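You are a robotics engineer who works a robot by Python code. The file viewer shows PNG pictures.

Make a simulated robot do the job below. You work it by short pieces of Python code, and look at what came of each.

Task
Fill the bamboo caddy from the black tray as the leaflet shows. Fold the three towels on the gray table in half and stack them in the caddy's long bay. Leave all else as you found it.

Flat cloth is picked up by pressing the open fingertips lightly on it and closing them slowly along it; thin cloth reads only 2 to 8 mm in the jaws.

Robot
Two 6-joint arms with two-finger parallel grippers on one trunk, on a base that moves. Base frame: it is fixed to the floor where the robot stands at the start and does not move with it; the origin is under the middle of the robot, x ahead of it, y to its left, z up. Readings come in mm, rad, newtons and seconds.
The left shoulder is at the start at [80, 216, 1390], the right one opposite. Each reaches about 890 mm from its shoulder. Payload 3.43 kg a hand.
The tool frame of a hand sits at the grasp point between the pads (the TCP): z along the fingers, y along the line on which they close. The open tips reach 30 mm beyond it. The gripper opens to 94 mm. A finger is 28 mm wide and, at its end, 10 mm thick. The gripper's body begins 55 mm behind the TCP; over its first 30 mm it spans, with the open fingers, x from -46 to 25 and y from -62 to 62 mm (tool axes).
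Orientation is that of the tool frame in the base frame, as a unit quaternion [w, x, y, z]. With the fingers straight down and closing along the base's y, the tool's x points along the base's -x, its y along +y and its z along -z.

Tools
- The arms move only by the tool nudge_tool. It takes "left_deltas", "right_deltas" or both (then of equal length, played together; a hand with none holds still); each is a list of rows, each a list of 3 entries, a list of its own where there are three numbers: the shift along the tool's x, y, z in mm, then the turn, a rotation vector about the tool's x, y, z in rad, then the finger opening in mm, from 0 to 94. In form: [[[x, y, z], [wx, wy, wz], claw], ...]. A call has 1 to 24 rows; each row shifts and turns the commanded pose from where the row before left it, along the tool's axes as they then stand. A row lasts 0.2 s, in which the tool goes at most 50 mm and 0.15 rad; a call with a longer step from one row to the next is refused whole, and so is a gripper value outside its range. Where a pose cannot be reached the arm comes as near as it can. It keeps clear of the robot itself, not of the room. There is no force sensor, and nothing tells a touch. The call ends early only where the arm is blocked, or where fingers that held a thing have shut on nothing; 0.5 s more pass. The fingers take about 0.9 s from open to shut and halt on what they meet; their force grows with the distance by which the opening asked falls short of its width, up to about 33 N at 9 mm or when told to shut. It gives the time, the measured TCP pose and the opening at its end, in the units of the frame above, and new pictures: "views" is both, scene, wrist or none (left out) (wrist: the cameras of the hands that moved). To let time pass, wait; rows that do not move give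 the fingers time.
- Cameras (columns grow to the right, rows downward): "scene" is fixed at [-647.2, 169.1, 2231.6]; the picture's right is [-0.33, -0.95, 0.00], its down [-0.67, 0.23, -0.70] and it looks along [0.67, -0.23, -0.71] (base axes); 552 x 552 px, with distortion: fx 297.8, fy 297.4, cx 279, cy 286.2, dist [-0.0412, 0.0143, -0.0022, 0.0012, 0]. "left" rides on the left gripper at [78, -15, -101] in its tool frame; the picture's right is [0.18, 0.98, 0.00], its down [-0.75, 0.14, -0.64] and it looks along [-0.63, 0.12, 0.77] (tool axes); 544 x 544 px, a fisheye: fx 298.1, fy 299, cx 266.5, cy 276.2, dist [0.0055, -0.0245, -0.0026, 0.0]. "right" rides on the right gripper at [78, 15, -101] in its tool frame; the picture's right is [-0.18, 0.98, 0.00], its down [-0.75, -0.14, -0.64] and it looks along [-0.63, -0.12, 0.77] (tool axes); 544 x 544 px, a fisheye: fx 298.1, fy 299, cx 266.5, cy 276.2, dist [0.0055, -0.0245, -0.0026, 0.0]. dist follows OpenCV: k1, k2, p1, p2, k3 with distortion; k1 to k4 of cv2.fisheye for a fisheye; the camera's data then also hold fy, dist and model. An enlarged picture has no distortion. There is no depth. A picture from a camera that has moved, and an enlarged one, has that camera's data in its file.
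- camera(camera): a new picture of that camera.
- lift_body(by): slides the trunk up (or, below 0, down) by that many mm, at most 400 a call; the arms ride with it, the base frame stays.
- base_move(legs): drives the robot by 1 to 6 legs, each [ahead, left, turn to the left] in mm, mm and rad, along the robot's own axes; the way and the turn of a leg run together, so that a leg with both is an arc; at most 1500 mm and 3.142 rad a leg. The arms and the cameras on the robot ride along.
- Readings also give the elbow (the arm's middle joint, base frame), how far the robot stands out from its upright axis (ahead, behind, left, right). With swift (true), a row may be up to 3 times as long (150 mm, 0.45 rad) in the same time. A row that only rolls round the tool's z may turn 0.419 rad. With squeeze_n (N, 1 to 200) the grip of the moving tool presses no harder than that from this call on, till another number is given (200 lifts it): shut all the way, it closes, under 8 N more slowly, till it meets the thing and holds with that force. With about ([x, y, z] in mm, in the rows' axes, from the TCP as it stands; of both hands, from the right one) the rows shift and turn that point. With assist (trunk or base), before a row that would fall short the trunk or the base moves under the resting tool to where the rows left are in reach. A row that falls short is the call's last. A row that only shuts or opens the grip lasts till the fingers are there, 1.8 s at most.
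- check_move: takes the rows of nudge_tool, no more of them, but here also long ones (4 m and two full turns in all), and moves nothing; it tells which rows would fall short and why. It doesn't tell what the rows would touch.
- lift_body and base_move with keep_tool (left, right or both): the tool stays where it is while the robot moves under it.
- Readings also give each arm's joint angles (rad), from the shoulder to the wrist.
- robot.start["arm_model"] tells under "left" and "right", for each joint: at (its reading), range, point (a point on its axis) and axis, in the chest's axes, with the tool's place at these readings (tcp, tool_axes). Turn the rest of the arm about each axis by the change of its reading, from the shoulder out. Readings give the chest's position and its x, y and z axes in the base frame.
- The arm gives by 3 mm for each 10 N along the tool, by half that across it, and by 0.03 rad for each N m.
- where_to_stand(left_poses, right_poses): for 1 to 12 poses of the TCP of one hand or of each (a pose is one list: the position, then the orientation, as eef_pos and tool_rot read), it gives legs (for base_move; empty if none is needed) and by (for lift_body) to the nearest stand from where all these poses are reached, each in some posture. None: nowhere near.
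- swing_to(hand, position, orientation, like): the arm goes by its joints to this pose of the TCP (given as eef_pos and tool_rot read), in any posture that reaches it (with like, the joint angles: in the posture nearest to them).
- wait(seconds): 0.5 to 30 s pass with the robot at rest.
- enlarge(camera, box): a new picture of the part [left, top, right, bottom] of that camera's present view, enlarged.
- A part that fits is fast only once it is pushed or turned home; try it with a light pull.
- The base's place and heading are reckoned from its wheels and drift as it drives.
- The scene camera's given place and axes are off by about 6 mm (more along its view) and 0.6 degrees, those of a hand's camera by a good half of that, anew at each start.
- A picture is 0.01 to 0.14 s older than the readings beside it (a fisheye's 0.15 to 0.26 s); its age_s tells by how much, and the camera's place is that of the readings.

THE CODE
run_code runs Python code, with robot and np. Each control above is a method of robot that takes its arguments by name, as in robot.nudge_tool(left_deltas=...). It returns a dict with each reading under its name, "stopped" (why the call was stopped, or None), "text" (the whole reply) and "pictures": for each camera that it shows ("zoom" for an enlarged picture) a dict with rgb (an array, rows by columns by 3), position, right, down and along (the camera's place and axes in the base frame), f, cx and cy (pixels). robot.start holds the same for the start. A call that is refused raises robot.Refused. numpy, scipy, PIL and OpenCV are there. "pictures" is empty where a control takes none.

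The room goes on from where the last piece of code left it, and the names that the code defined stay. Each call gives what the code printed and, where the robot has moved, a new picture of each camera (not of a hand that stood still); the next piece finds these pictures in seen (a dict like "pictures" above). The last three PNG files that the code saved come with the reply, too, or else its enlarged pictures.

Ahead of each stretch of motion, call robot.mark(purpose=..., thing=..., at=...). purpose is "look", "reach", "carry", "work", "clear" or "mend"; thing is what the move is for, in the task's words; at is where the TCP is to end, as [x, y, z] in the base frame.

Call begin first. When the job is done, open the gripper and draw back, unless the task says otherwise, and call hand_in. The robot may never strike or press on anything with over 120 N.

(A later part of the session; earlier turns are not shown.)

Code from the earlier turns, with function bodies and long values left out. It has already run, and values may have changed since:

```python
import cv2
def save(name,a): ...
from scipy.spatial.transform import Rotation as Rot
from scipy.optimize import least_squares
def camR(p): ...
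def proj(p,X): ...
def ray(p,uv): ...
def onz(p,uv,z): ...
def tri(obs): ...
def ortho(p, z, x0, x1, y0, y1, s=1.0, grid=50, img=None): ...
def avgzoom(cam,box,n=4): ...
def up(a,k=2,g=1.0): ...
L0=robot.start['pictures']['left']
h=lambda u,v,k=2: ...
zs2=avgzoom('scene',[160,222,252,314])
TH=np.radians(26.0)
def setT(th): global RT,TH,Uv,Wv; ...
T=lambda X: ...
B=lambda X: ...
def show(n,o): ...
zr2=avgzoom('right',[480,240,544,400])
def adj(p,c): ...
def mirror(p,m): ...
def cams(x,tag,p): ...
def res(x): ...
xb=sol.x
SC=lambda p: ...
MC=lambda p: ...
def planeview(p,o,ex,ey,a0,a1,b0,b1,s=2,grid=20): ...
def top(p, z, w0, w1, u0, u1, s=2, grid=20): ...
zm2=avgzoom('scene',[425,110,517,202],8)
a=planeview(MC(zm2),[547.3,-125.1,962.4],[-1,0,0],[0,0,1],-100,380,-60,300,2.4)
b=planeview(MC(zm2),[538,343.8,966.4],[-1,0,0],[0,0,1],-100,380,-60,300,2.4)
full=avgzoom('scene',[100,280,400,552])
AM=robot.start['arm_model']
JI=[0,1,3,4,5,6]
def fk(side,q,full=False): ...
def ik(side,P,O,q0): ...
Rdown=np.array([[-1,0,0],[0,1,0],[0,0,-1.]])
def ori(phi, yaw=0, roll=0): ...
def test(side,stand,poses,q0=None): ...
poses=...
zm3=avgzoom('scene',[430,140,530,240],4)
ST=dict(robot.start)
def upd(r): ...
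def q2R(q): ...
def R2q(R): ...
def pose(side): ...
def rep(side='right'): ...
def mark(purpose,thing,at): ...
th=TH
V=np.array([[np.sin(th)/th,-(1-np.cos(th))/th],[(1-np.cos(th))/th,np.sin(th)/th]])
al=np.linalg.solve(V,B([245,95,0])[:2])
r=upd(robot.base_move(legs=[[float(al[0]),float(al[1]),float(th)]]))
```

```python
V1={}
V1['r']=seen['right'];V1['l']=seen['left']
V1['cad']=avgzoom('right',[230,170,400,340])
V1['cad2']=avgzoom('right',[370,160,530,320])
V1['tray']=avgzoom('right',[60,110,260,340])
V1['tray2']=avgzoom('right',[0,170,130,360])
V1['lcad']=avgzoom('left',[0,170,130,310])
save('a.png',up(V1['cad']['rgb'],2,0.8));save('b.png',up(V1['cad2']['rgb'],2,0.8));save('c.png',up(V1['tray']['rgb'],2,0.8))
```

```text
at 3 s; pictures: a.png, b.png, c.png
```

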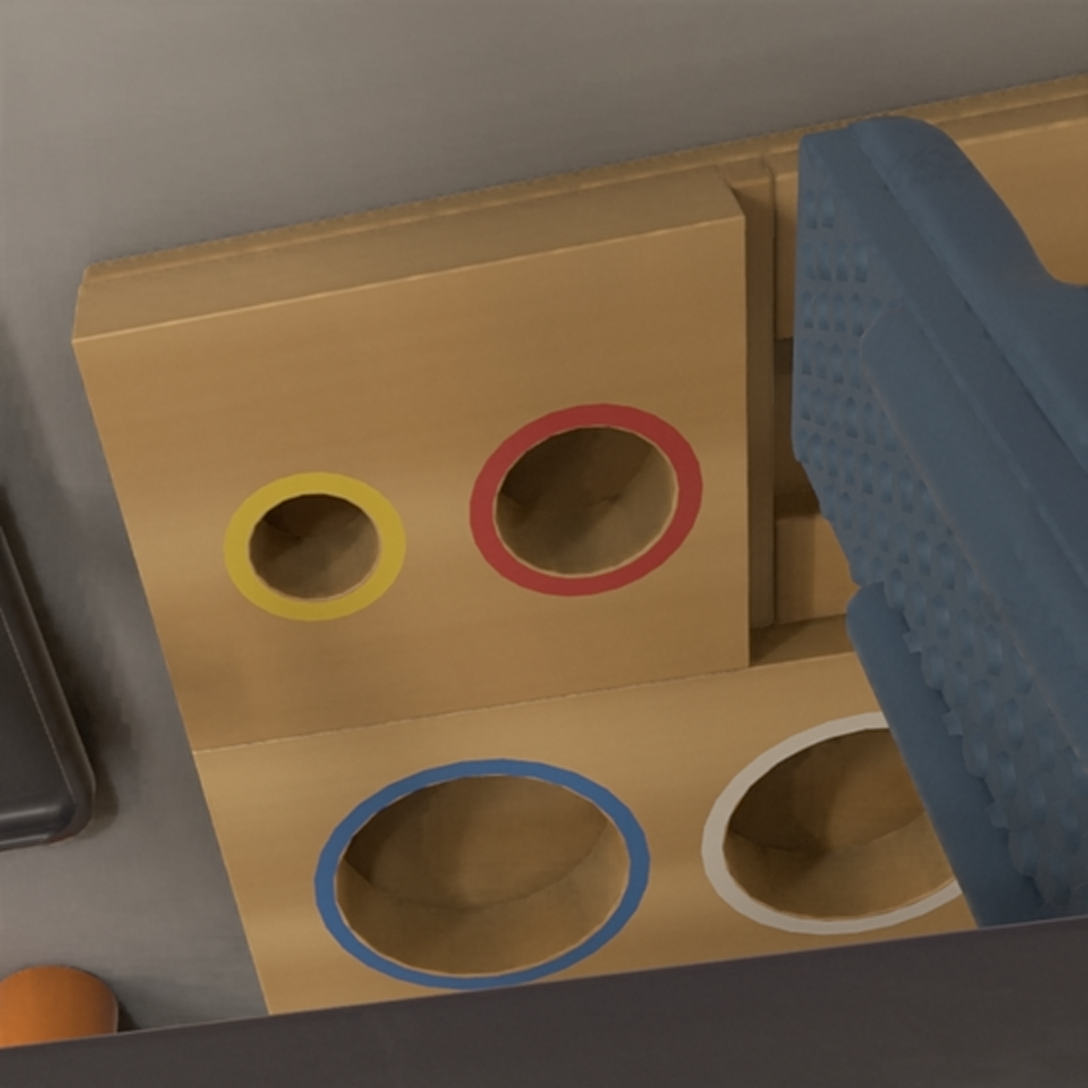

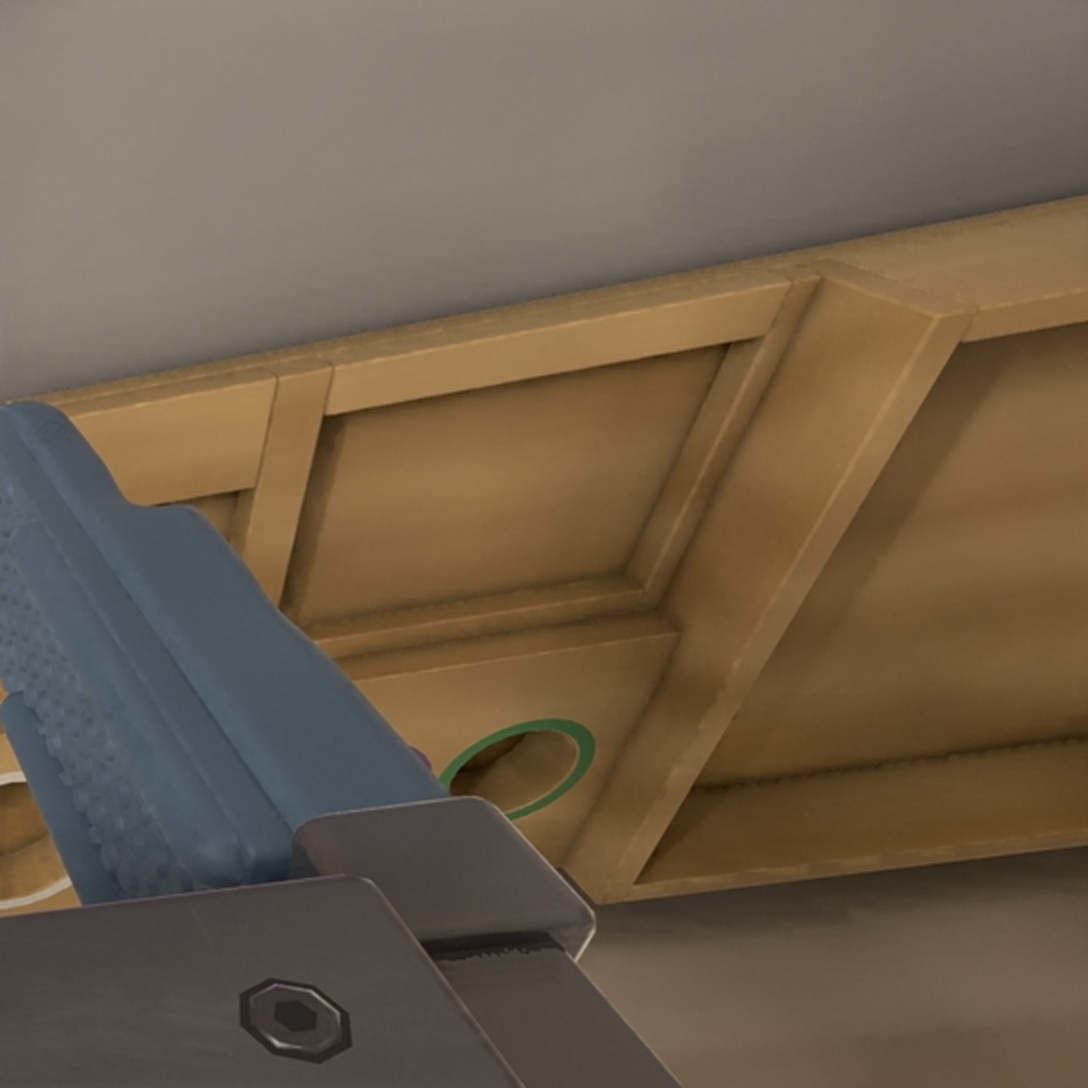

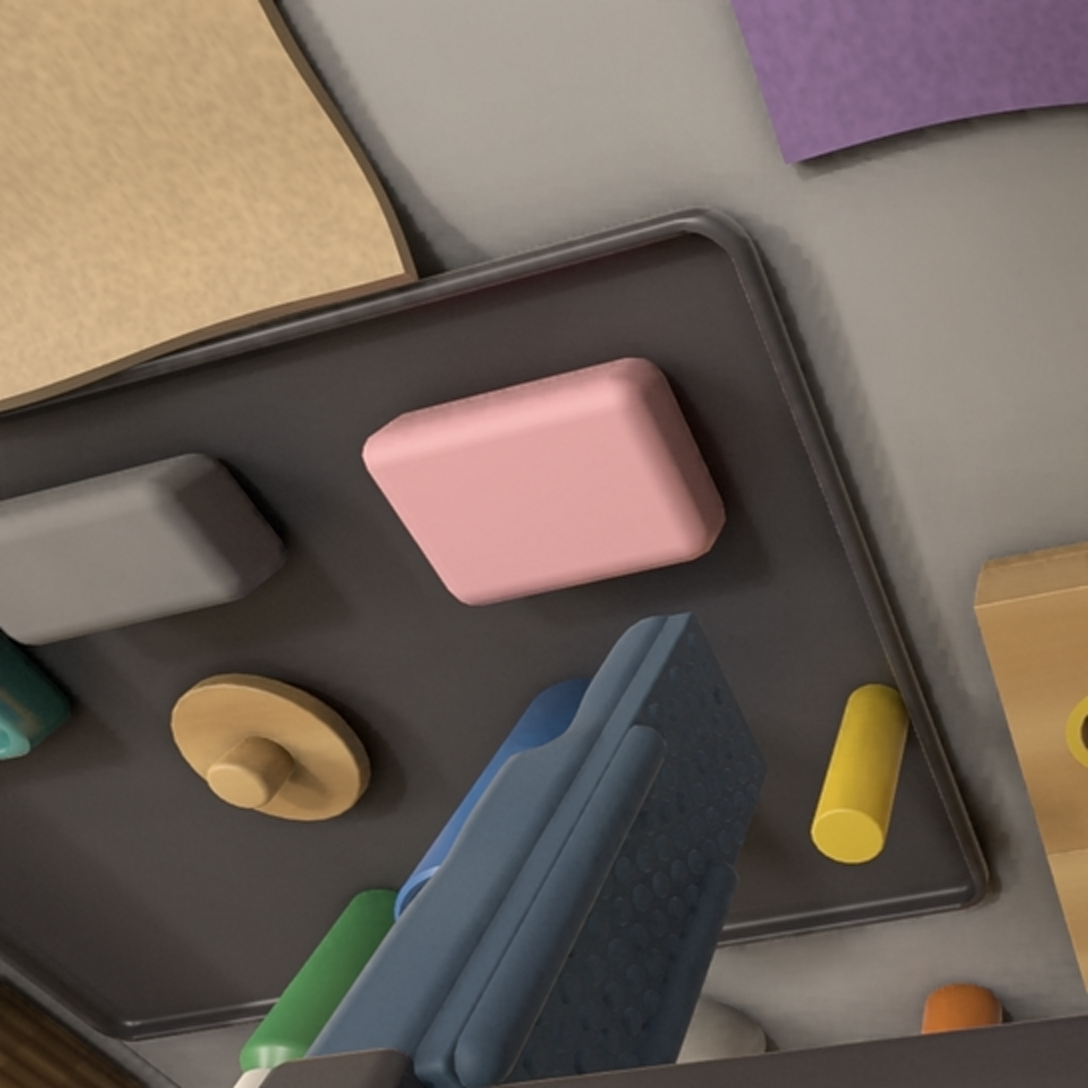

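```python
def interp(P0,O0,g0,keys,v=42,w=0.135):
    out=[]
    for k in keys:
        P1=np.array(k[0],float);O1=O0 if k[1] is None else k[1];g1=g0 if k[2] is None else k[2]
        vv=k[3] if len(k)>3 else v
        rv=Rot.from_matrix(O0.T@O1).as_rotvec()
        n=max(1,int(np.ceil(max(np.linalg.norm(P1-P0)/vv,np.linalg.norm(rv)/w)-1e-6)))
        for i in range(1,n+1):
            s=i/n; out.append((P0+(P1-P0)*s,O0@Rot.from_rotvec(rv*s).as_matrix(),g0+(g1-g0)*s))
        P0,O0,g0=P1,O1,g1
    return out
def torows(P0,O0,seq):
    rows=[]
    for P,O,g in seq:
        rows.append([[float(a) for a in O0.T@(P-P0)],[float(a) for a in Rot.from_matrix(O0.T@O).as_rotvec()],float(np.clip(g,0,94))]); P0,O0=P,O
    return rows
GR={'left':94.,'right':94.}
def plan(side,keys,**kw):
    P0,O0=pose(side); return interp(P0,O0,GR[side],keys,**kw)
def resample(side,seq,n):
    P0,O0=pose(side); full=[(P0,O0,GR[side])]+seq; out=[]
    for i in range(1,n+1):
        t=i*len(seq)/n; a=min(int(np.floor(t)),len(seq)-1); s=t-a
        (Pa,Oa,ga),(Pb,Ob,gb)=full[a],full[a+1]
        out.append((Pa+(Pb-Pa)*s,Oa@Rot.from_rotvec(Rot.from_matrix(Oa.T@Ob).as_rotvec()*s).as_matrix(),ga+(gb-ga)*s))
    return out
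def run(right=None,left=None,check=False,**kw):
    seqs={k:v for k,v in(('right',right),('left',left)) if v}
    n=max(len(v) for v in seqs.values())
    seqs={k:(v if len(v)==n else resample(k,v,n)) for k,v in seqs.items()}
    if check:
        a={k+'_deltas':torows(*pose(k),v)[:24] for k,v in seqs.items()}; return robot.check_move(**a)['text']
    for i in range(0,n,24):
        a={k+'_deltas':torows(*pose(k),v[i:i+24]) for k,v in seqs.items()}
        r=upd(robot.nudge_tool(**a,**kw))
        for k,v in seqs.items(): GR[k]=v[i:i+24][-1][2]
        if r.get('stopped'): print(r['text']); break
    for k in seqs: rep(k)
    return r
# gripper model
def boxpts(x,y,z,d=5):
    g=[np.linspace(a,b,max(2,int(np.ceil((b-a)/d))+1)) for a,b in(x,y,z)]
    G=np.stack(np.meshgrid(*g,indexing='ij'),-1); m=np.zeros(G.shape[:3],bool)
    m[0]=m[-1]=True;m[:,0]=m[:,-1]=True;m[:,:,0]=m[:,:,-1]=True
    return G[m]
def ringpts(r,zs): 
    a=np.linspace(0,2*np.pi,36,endpoint=False); return np.array([[rr*np.cos(t),rr*np.sin(t),z] for rr,z in zip(r,zs) for t in a])
def gparts(side,g):
    s=1 if side=='right' else -1; o=g/2
    d={'fing':np.vstack([boxpts((-14,14),(o,o+10),(5,30),3),boxpts((-14,14),(-o-10,-o),(5,30),3),boxpts((-14,14),(o,o+16),(-55,5),4),boxpts((-14,14),(-o-16,-o),(-55,5),4)]),
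    'body':np.vstack([boxpts((-25,25),(-62,62),(-105,-55),7),boxpts((-46,-22),(-35,35),(-102,-55),6)]),
    'wrist':ringpts([35,35,35,35,32,30,30,36,40,36,25],[-105,-115,-125,-140,-150,-160,-175,-190,-205,-222,-238]),
    'cam':np.vstack([boxpts((70,99),(s*15-16,s*15+16),(-128,-97),5),boxpts((33,75),(s*15-14,s*15+8),(-140,-115),6)])}
    return d
ENV={}
def sd(o,X):
    if o[0]=='box':
        lo=np.array(o[1],float);hi=np.array(o[2],float); q=np.abs(X-(lo+hi)/2)-(hi-lo)/2
    else:
        _,c,r,z0,z1=o; q=np.stack([np.hypot(X[:,0]-c[0],X[:,1]-c[1])-r,np.abs(X[:,2]-(z0+z1)/2)-(z1-z0)/2],1)
    return np.linalg.norm(np.maximum(q,0),axis=1)+np.minimum(q.max(1),0)
def clear(side,seq,skip=(),lim=12,held=None,sub=3):
    res={}; S=[]
    for a,b in zip(seq[:-1],seq[1:]):
        rv=Rot.from_matrix(a[1].T@b[1]).as_rotvec()
        for s in np.arange(sub)/sub: S.append((a[0]+(b[0]-a[0])*s,a[1]@Rot.from_rotvec(rv*s).as_matrix(),a[2]+(b[2]-a[2])*s))
    S.append(seq[-1])
    for i,(P,O,g) in enumerate(S):
        parts=gparts(side,g if held is None else held[0])
        if held is not None and held[1] is not None: parts['held']=held[1]
        for pn,pts in parts.items():
            X=pts@O.T+P
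            for n,o in ENV.items():
                if n.split('.')[0] in skip: continue
                d=sd(o,X).min()
                if d<lim and d<res.get((pn,n),(1e9,))[0]: res[(pn,n)]=(round(float(d),1),round(i/sub,1))
    print('  clearance:',sorted([(v[0],k,v[1]) for k,v in res.items()]))
ENV.update(table=('box',(471,-500,700),(1060,560,785)),wall=('box',(1060,-1500,0),(1200,900,2000)),side=('box',(-500,585,0),(1100,700,2000)),
 ledge=('box',(932,-236,987),(1060,293,1003)),leaf=('box',(945,-190,1003),(1060,260,1300)),deck=('box',(847,-75,785),(1036,237,811)),
 bayR=('box',(847,237,785),(1038,245,828)),bayF=('box',(847,237,785),(855,543,828)),bayL=('box',(847,535,785),(1038,543,828)),bayB=('box',(1030,237,785),(1038,543,828)),
 basket=('box',(760,-800,785),(1060,-505,900)))
def camof(side,P,O):
    s=1 if side=='right' else -1; p=dict(L0); Ob=RT.T@O
    p['position']=B(P)+Ob@np.array([78,15*s,-101]); p['right']=Ob@np.array([-0.1834*s,0.983,0]);p['down']=Ob@np.array([-0.7534,-0.1404*s,-0.6425]);p['along']=Ob@np.array([-0.6314,-0.1185*s,0.7663]); return p
tg=np.array([B(x) for x in[(988,207,811),(988,114,811),(987,-25,811),(895,180,800),(895,-40,811),(988,207,900),(1040,-134,850)]])
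for P,O in [((815,400,935),ori(35,-60)),((815,385,920),ori(42,-58)),((830,390,925),ori(45,-62))]:
    c=camof('left',np.array(P,float),O); print(T(c['position']),np.round(proj(c,tg)).tolist()); clear('left',[(np.array(P,float),O,94)],lim=60)
    test('left',(250,92,1270),[('w',P,O)]);test('left',(250,92,1390),[('w',P,O)])
```

```text
[741.1 498.  973. ] [[287.0, 238.0], [248.0, 252.0], [208.0, 267.0], [220.0, 213.0], [163.0, 256.0], [281.0, 302.0], [204.0, 296.0]]
  clearance: [(43.6, ('wrist', 'side'), 0.0), (50.7, ('cam', 'side'), 0.0)]
w          err   0.0 q [ 0.43  0.43  1.73  0.68 -2.   -1.13] elbow [498. 384. 956.]
w          err   0.0 q [ 0.43  0.33  1.5   0.62 -1.72 -1.35] elbow [ 468.  371. 1059.]
[735.7 483.5 942.9] [[291.0, 221.0], [249.0, 232.0], [206.0, 243.0], [222.0, 195.0], [160.0, 232.0], [283.0, 288.0], [202.0, 271.0]]
  clearance: [(44.4, ('wrist', 'side'), 0.0)]
w          err   0.0 q [ 0.44  0.36  1.74  0.77 -1.88 -1.12] elbow [477. 377. 944.]
w          err   0.0 q [ 0.44  0.28  1.47  0.73 -1.62 -1.36] elbow [ 454.  366. 1053.]
[757.3 494.7 941.3] [[295.0, 206.0], [256.0, 218.0], [216.0, 230.0], [224.0, 181.0], [170.0, 220.0], [287.0, 274.0], [214.0, 258.0]]
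  clearance: [(26.9, ('wrist', 'side'), 0.0), (52.8, ('cam', 'side'), 0.0)]
w          err   0.0 q [ 0.45  0.42  1.63  0.84 -1.88 -1.19] elbow [494. 387. 955.]
w          err   0.0 q [ 0.45  0.36  1.35  0.79 -1.64 -1.45] elbow [ 475.  378. 1064.]
at 3 s; pictures: none, as the robot has not moved
```

```python
sr=plan('right',[((790,-120,955),ori(42),60)])
sl=plan('left',[((815,385,920),ori(42,-58),94)])
clear('right',sr,lim=40);clear('left',sl,lim=40)
print(run(sr,sl,check=True))
mark('reach','bottles',[790,-120,955])
r=run(sr,sl)
r=upd(robot.lift_body(by=-120,keep_tool='both')); rep('right');rep('left')
```

```text
clearance: []
  clearance: []
every row is in reach
right P [ 789.3 -121.2  956.1] tilt 41.9 z [ 0.668 -0.002 -0.744] y [-0.001  1.    -0.003] open 60.0 q [-0.002, -0.066, 0.0, 2.016, 0.002, -1.216, -0.005] elb [ 342.9 -120.5 1026. ] chest z 1389.8 t 5.7
left P [814.  384.9 920.4] tilt 42.0 z [ 0.357 -0.566 -0.743] y [0.848 0.53  0.004] open 94.0 q [0.438, 0.269, 0.0, 1.489, 0.728, -1.625, -1.358] elb [ 451.2  366.3 1050. ] chest z 1389.8 t 5.7
right P [ 789.6 -120.7  956.1] tilt 41.8 z [ 0.667  0.    -0.745] y [-0.001  1.    -0.001] open 60.0 q [-0.003, 0.091, 0.0, 2.257, 0.0, -1.616, -0.002] elb [ 399.7 -120.4  913. ] chest z 1270.3 t 8.1
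left P [815.  384.3 921.6] tilt 41.9 z [ 0.357 -0.564 -0.745] y [0.847 0.532 0.003] open 94.0 q [0.436, 0.353, 0.0, 1.758, 0.77, -1.883, -1.112] elb [477.  378.1 943. ] chest z 1270.3 t 8.1
at 8 s; pictures: scene, right, left
```

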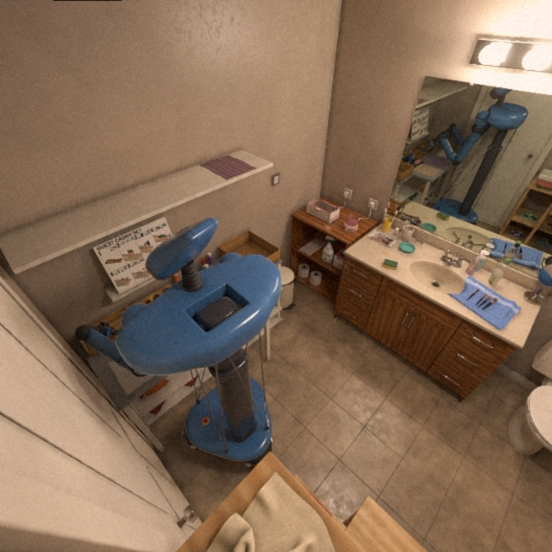

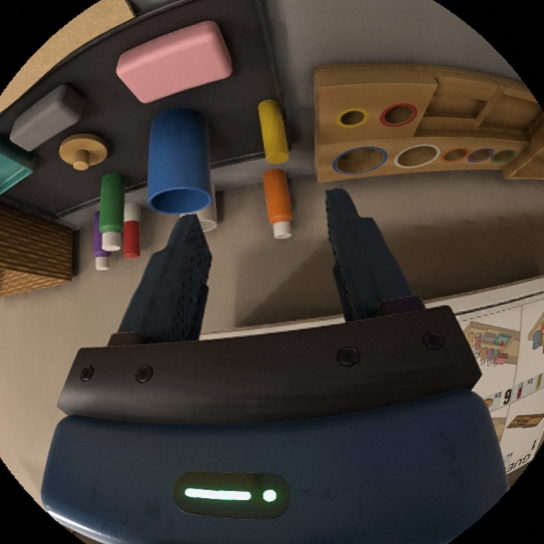

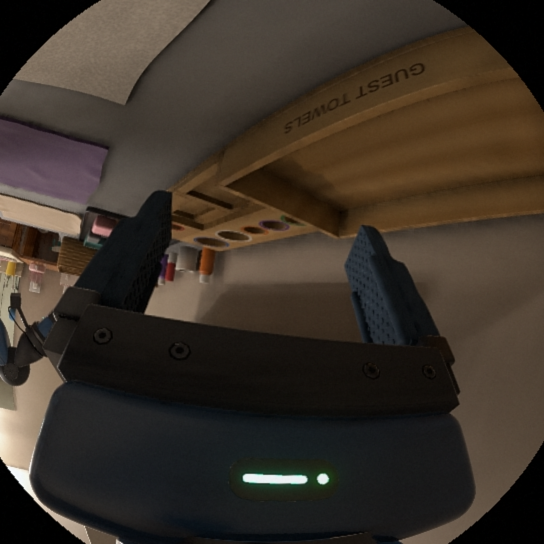

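```python
V2={}
V2['r']=seen['right'];V2['l']=seen['left']
V2['cad']=avgzoom('right',[305,55,455,205])
V2['cad2']=avgzoom('right',[410,60,544,200])
V2['mid']=avgzoom('right',[140,80,310,250])
V2['tray']=avgzoom('right',[0,70,180,280])
V2['soap']=avgzoom('right',[100,0,280,120])
V2['lcad']=avgzoom('left',[160,150,320,300])
V2['lbay']=avgzoom('left',[200,20,544,300])
save('a.png',up(V2['cad']['rgb'],2,0.8));save('b.png',up(V2['cad2']['rgb'],2,0.8));save('c.png',up(V2['lcad']['rgb'],2,0.7))
```

```text
at 8 s; pictures: a.png, b.png, c.png
```

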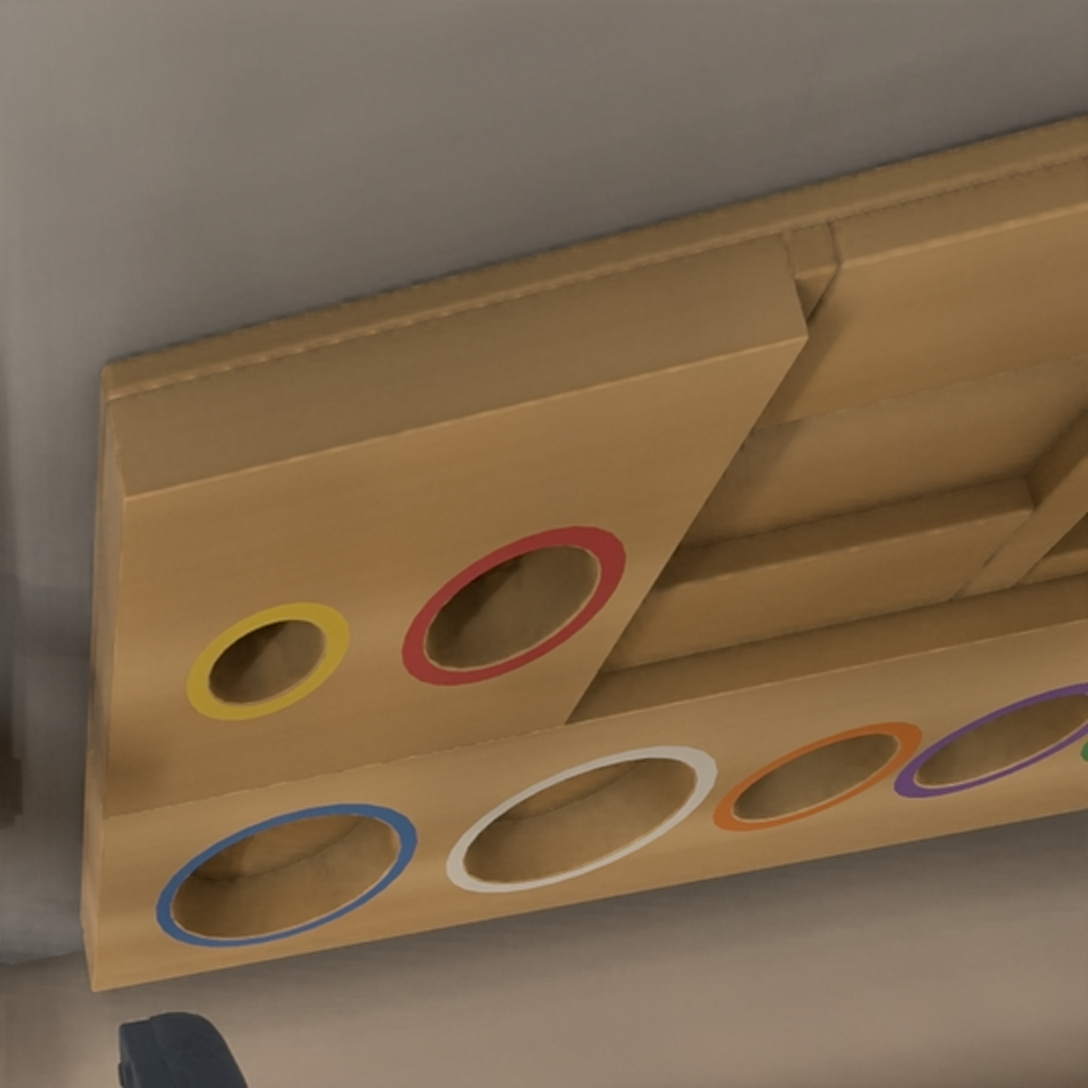

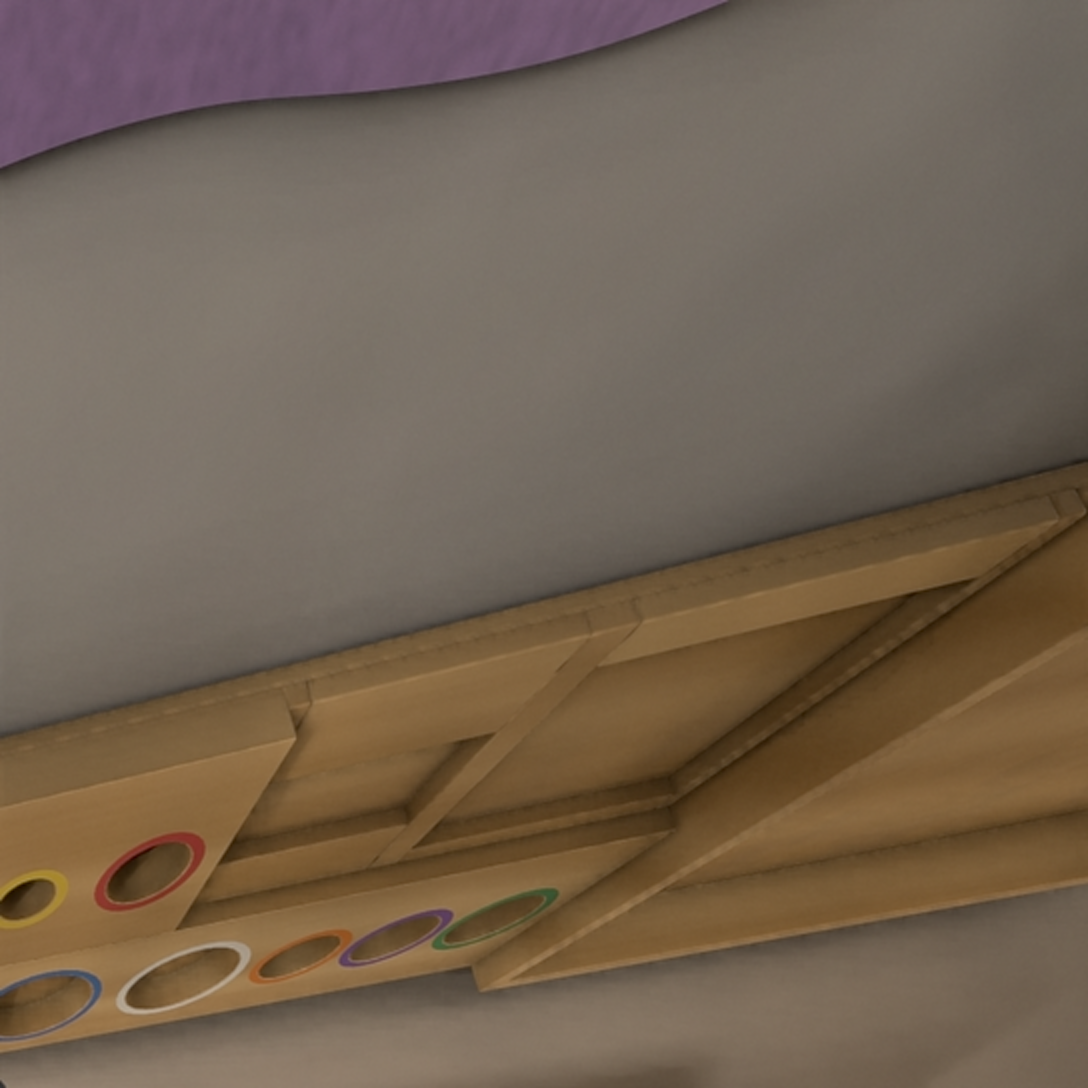

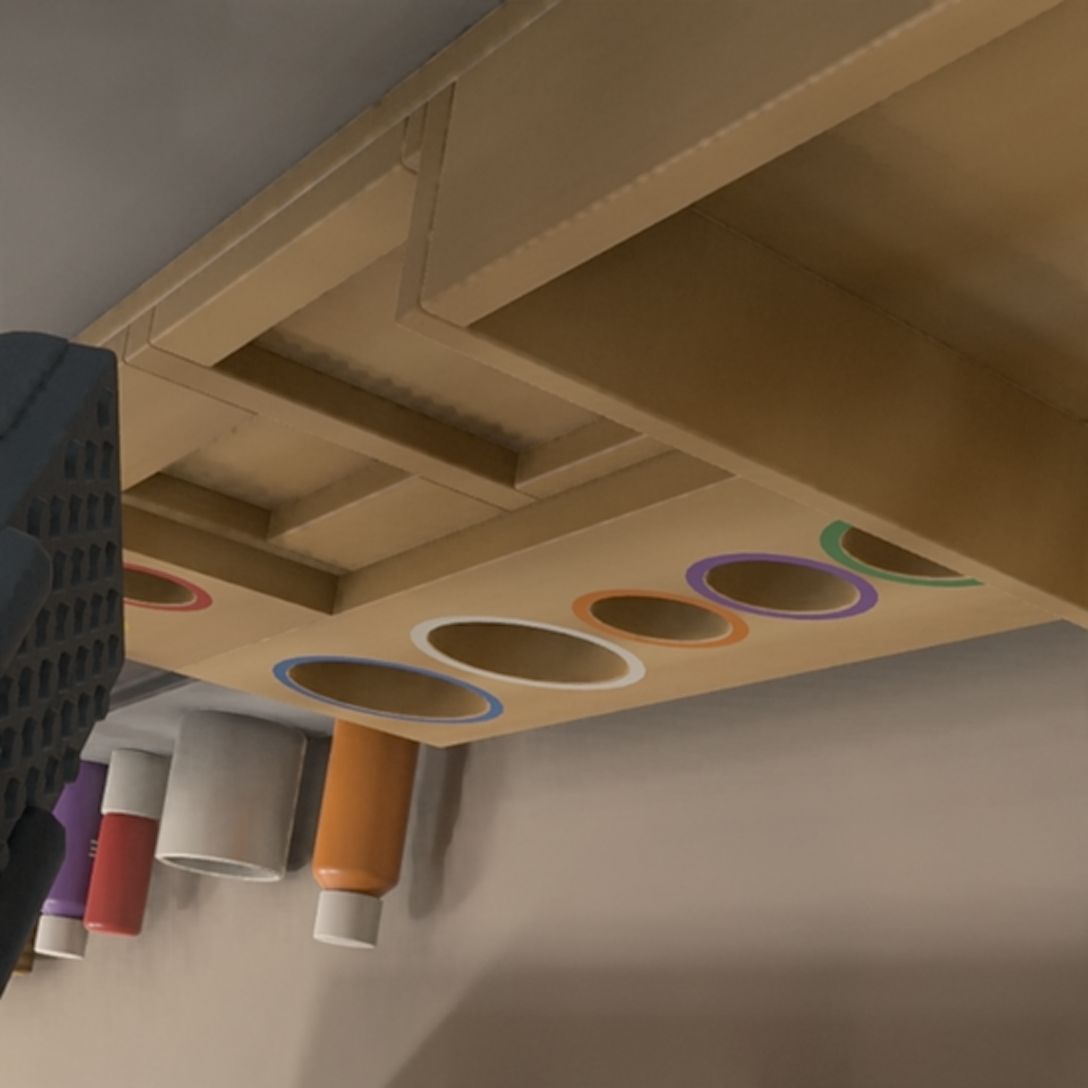

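```python
save('a.png',up(V2['mid']['rgb'],2,0.8));save('b.png',up(V2['tray']['rgb'],2,0.8));save('c.png',up(V1['tray2']['rgb'],2,0.7))
```

```text
at 8 s; pictures: a.png, b.png, c.png
```

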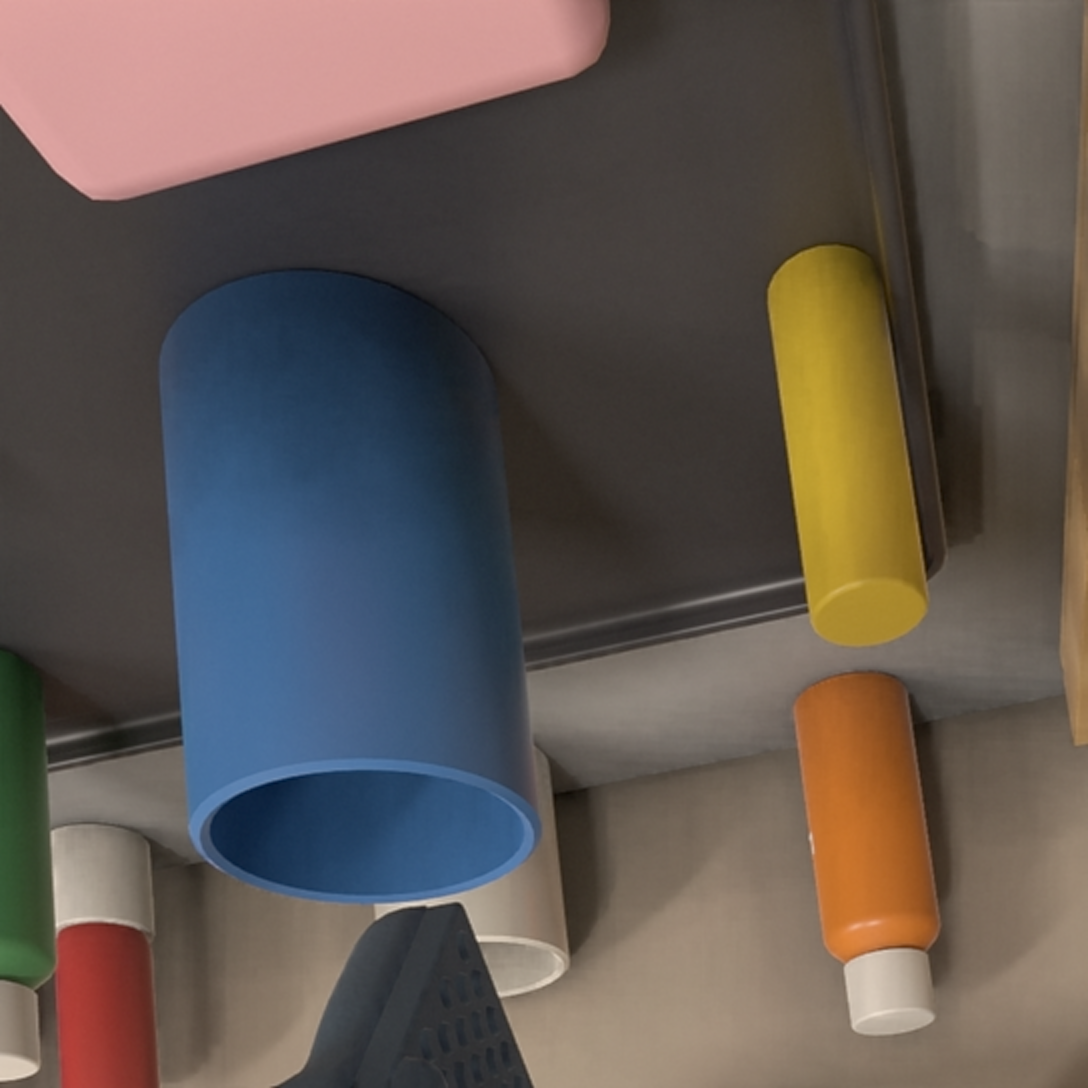

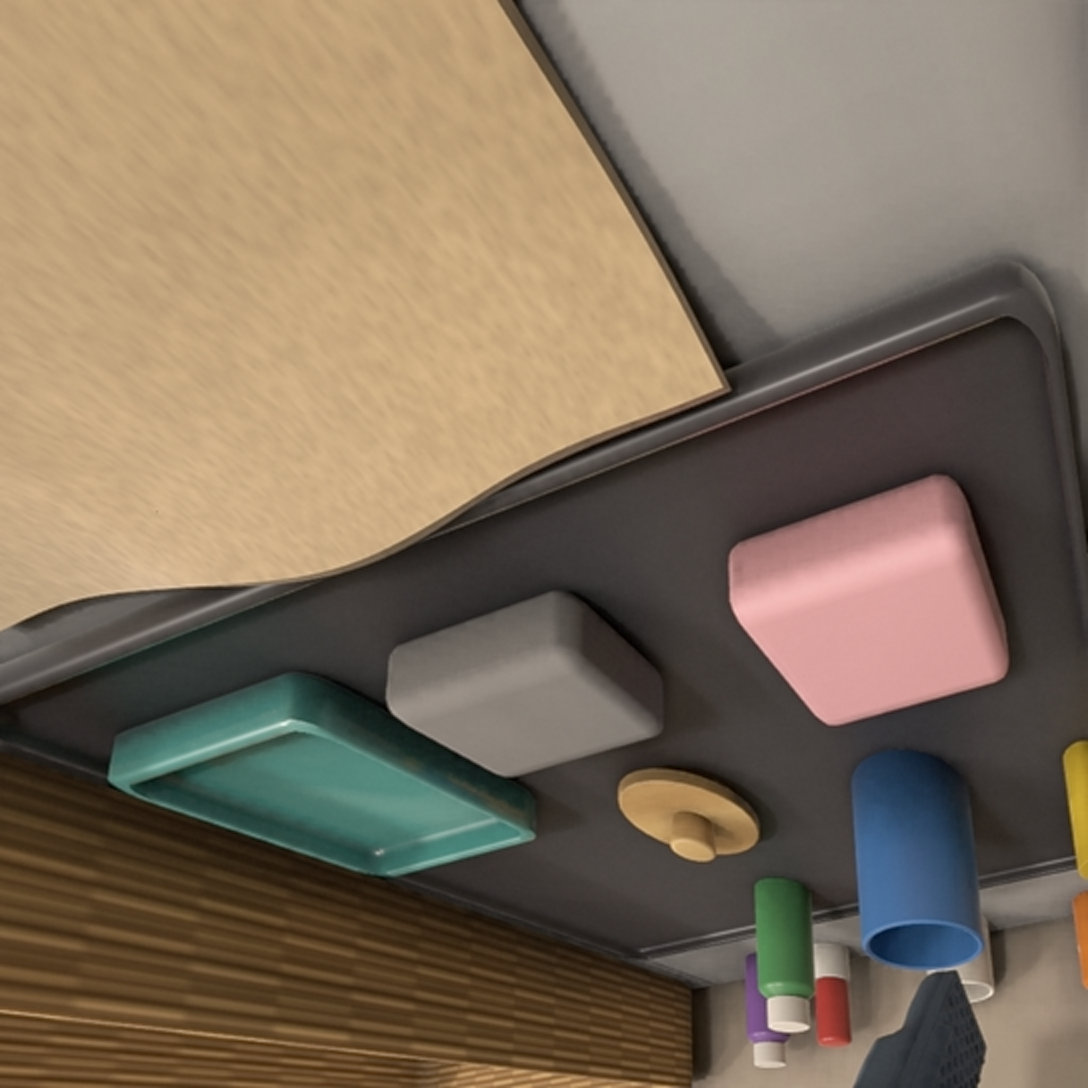

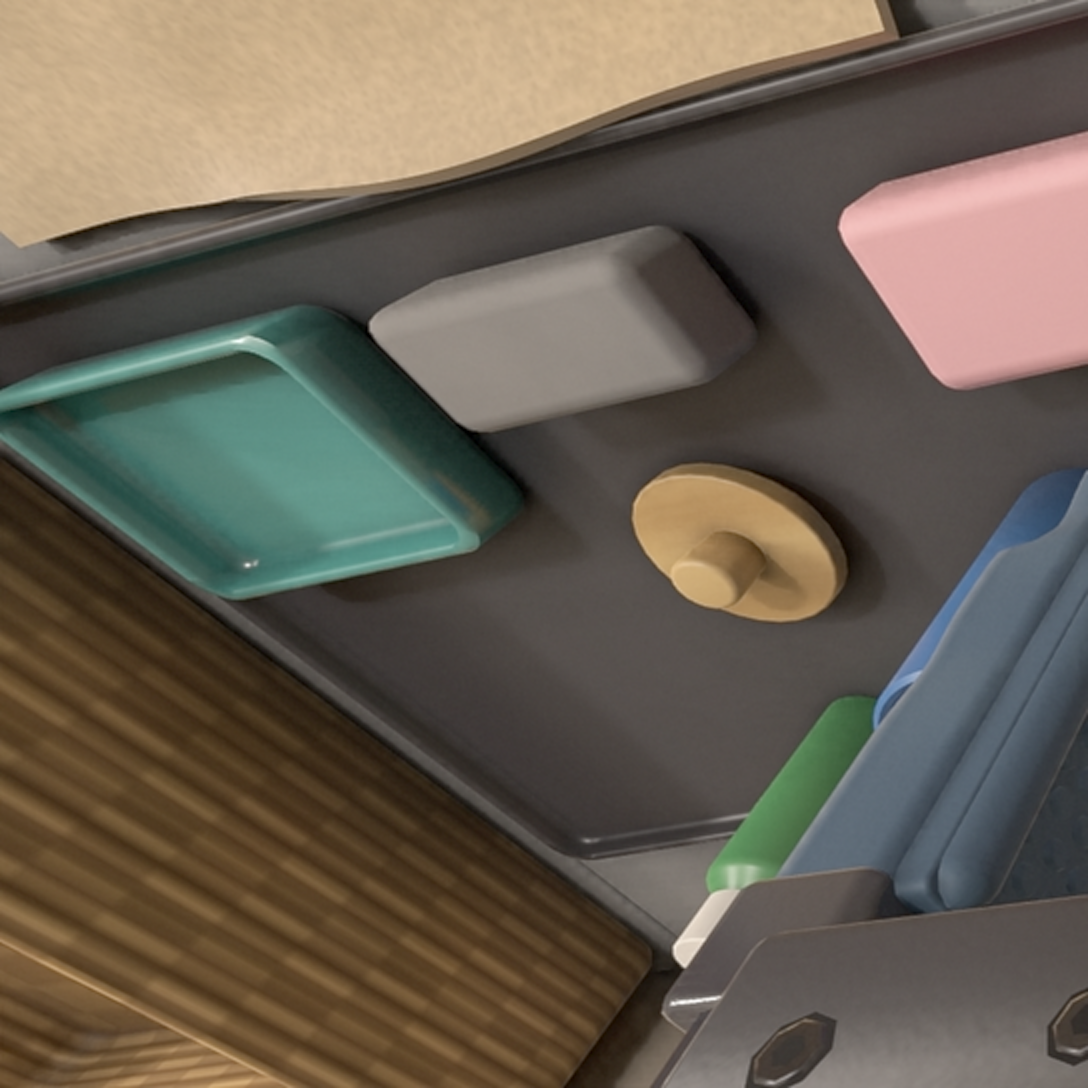

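```python
V2['ledge']=avgzoom('right',[190,270,544,420])
V2['lledge']=avgzoom('left',[100,220,420,380])
ENV.update(blue=('cyl',(885,-208),28,785,873),yellow=('cyl',(900,-122),10,785,868),green=('cyl',(941,-328),16,785,883),purple=('cyl',(1035,-419),16,785,878),orange=('cyl',(1040,-134),16,785,878),jar=('cyl',(1034,-247),27,785,850),red=('cyl',(1039,-358),14,785,872))
sr=plan('right',[((800,-290,935),ori(53),60),((825,-328,915),ori(55),60)])
clear('right',sr,lim=30); print(run(sr,check=True))
mark('reach','green bottle',[825,-328,915])
r=run(sr)
V3={}
V3['mid']=avgzoom('right',[150,90,350,290])
V3['rt']=avgzoom('right',[330,90,544,330])
V3['low']=avgzoom('right',[80,0,400,170])
save('a.png',up(V3['mid']['rgb'],2,0.8));save('b.png',up(V3['rt']['rgb'],2,0.8));save('c.png',up(V3['low']['rgb'],2,0.8))
```

```text
clearance: []
every row is in reach
right P [ 824.8 -327.6  913.9] tilt 55.2 z [ 0.821 -0.003 -0.571] y [ 0.002  1.    -0.002] open 60.0 q [0.564, 0.141, 0.0, 1.911, 0.49, -1.211, -0.532] elb [ 404.6 -167.3  917. ] chest z 1270.3 t 10.0
at 10 s; pictures: scene, right, a.png, b.png, c.png
```

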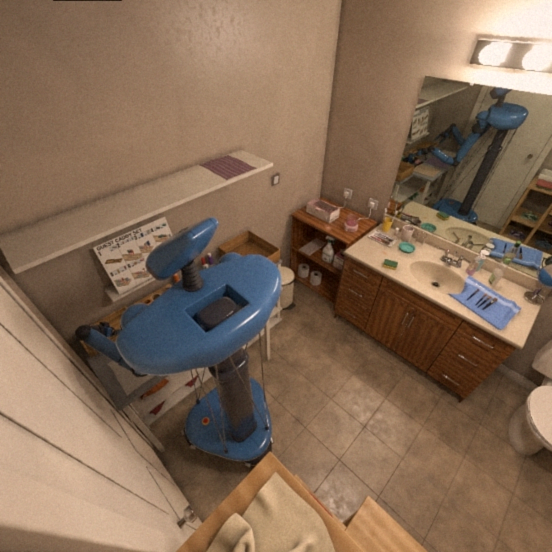

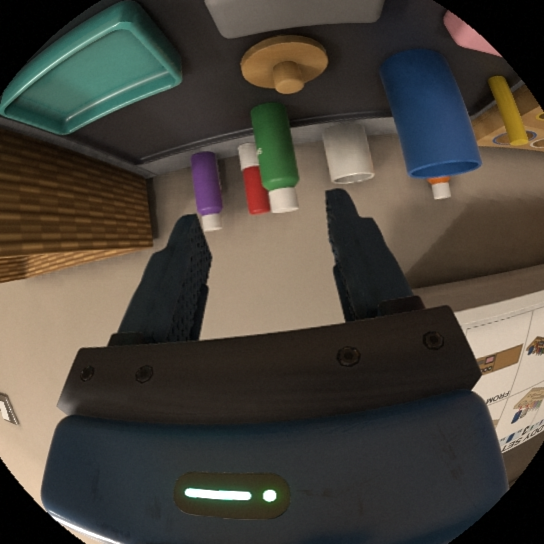

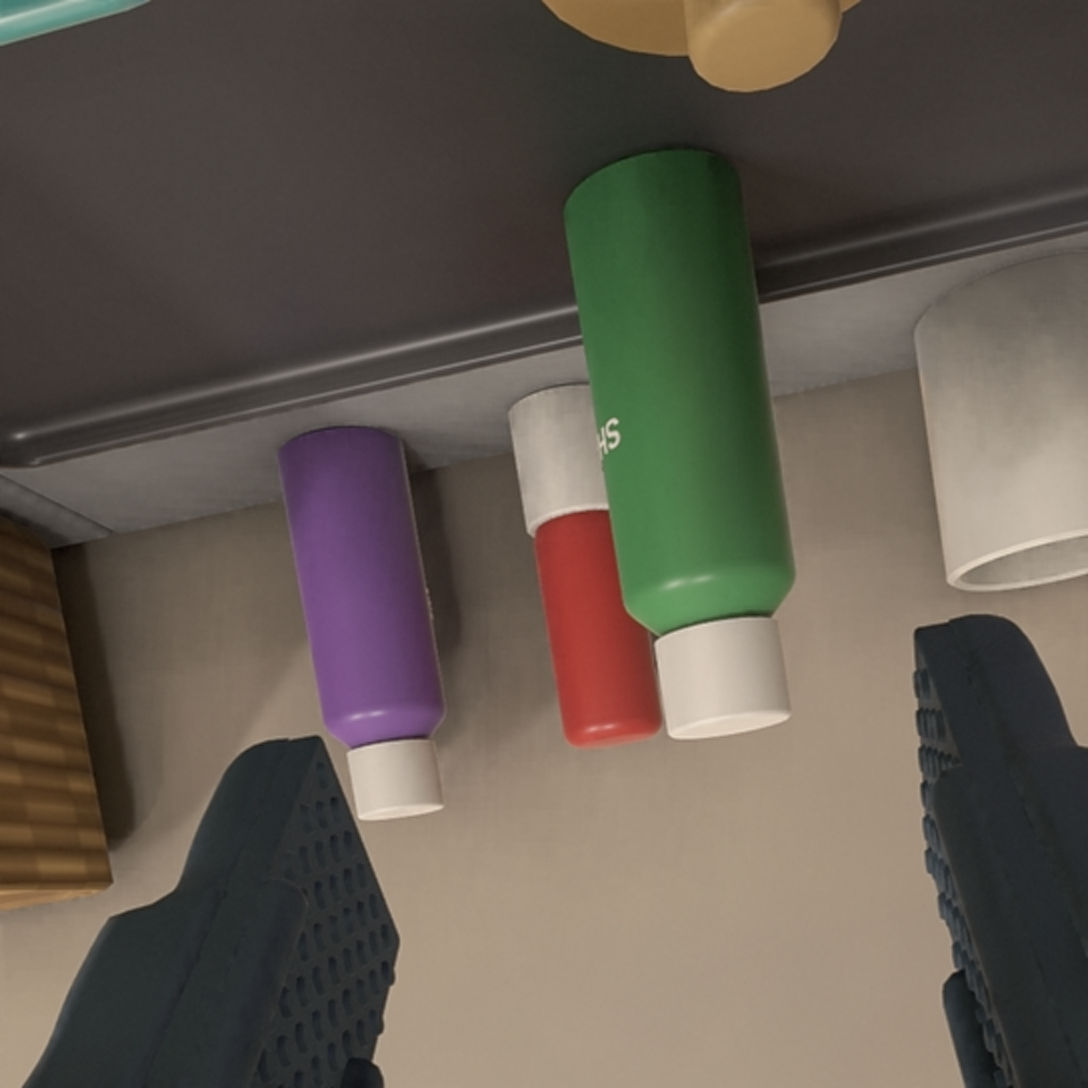

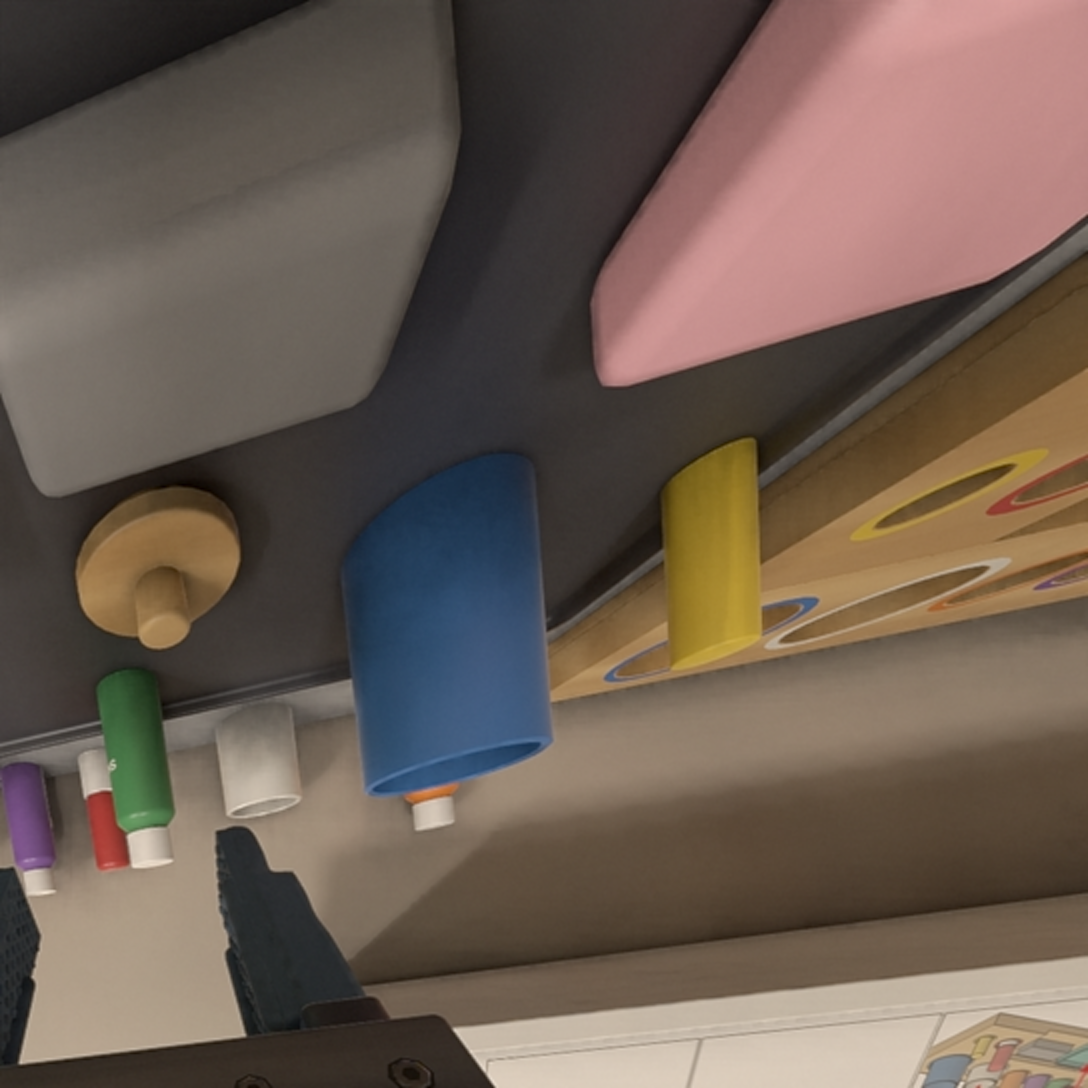

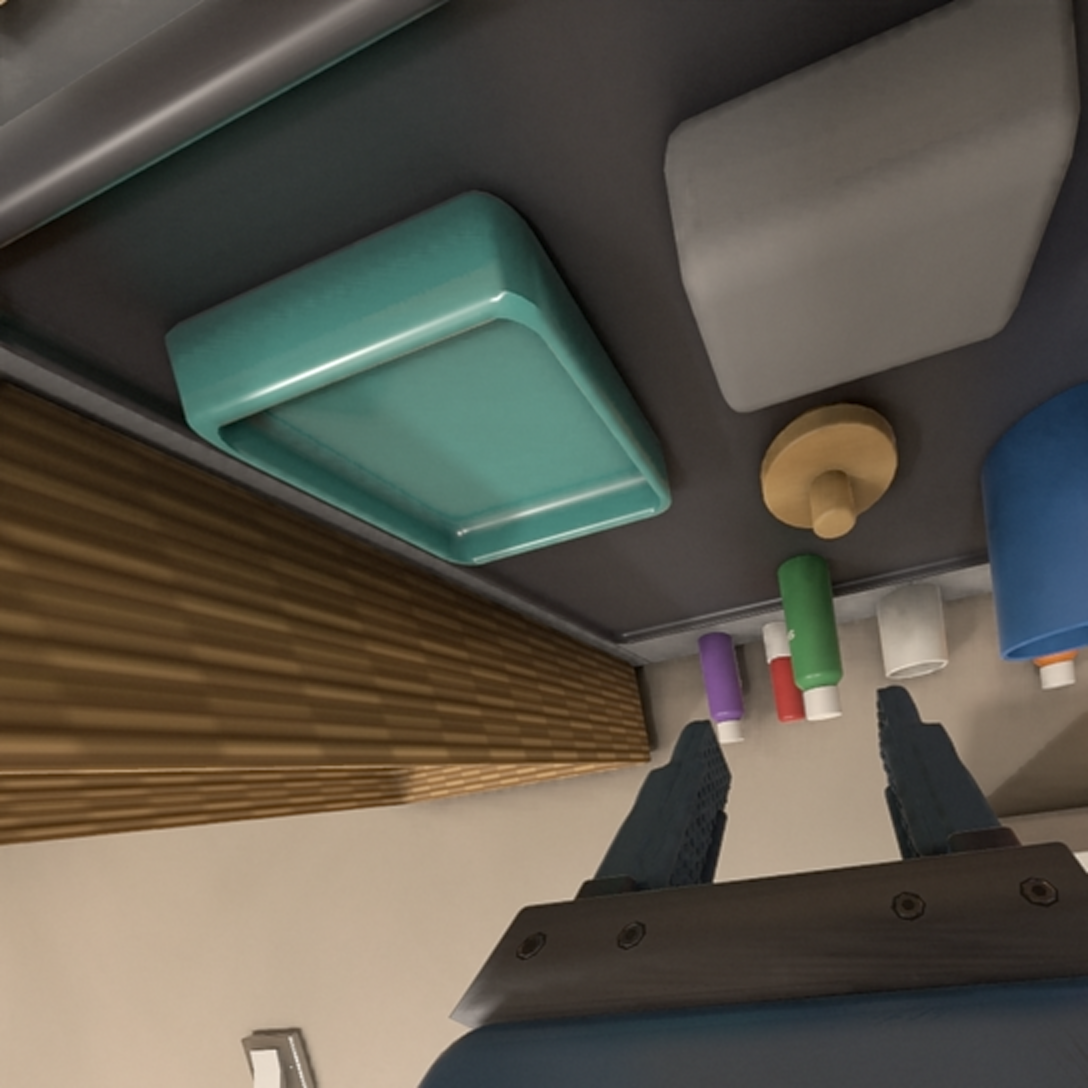

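```python
from scipy.ndimage import map_coordinates,gaussian_filter1d
def samp(p,X):
    uv=proj(p,X); im=p['rgb'].astype(float)
    ok=(uv[:,0]>1)&(uv[:,0]<im.shape[1]-2)&(uv[:,1]>1)&(uv[:,1]<im.shape[0]-2)
    return np.stack([map_coordinates(im[:,:,c],[uv[:,1],uv[:,0]],order=1) for c in range(3)],1),ok
def ringfit(p,c,r,z,search=6,col=None):
    c=np.array(c[:2],float)
    for it,sr_ in enumerate([search,3,2]):
        pts=[]
        for a in np.linspace(0,2*np.pi,72,endpoint=False):
            rs=np.arange(r-sr_,r+sr_,0.1); d=np.array([np.cos(a),np.sin(a)])
            X=np.c_[c+rs[:,None]*d,np.full(len(rs),z)]
            v,ok=samp(p,B(X))
            if not ok.all(): continue
            ch=v/v.sum(1,keepdims=True)
            dist=np.linalg.norm(ch-col,axis=1)
            g=gaussian_filter1d(dist,3,order=1); i=np.argmax(g)
            if i<4 or i>len(rs)-5: continue
            a0=dist[max(0,i-15)]; 
            if a0>0.035 or dist[min(len(rs)-1,i+12)]-a0<0.025: continue
            pts.append(c+rs[i]*d)
        pts=np.array(pts)
        if len(pts)<20: return None
        s=least_squares(lambda x:np.linalg.norm(pts-x[:2],axis=1)-x[2],[*c,r],loss='soft_l1',f_scale=0.3)
        c=s.x[:2];r=s.x[2]
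    return c,r,len(pts),np.std(s.fun)
def chroma(p,uv):
    u,v=int(uv[0]),int(uv[1]); x=p['rgb'][v-1:v+2,u-1:u+2].reshape(-1,3).mean(0); return x/x.sum()
ims=[top(V1['cad'],811,830,1050,-90,110,3,10),top(V2['cad'],811,830,1050,-90,200,3,10),top(V2['lcad'],811,830,1050,-90,250,3,10)]
for n,i in zip('abc',ims): save(n+'.png',i)
```

```text
at 10 s; pictures: a.png, b.png, c.png
```

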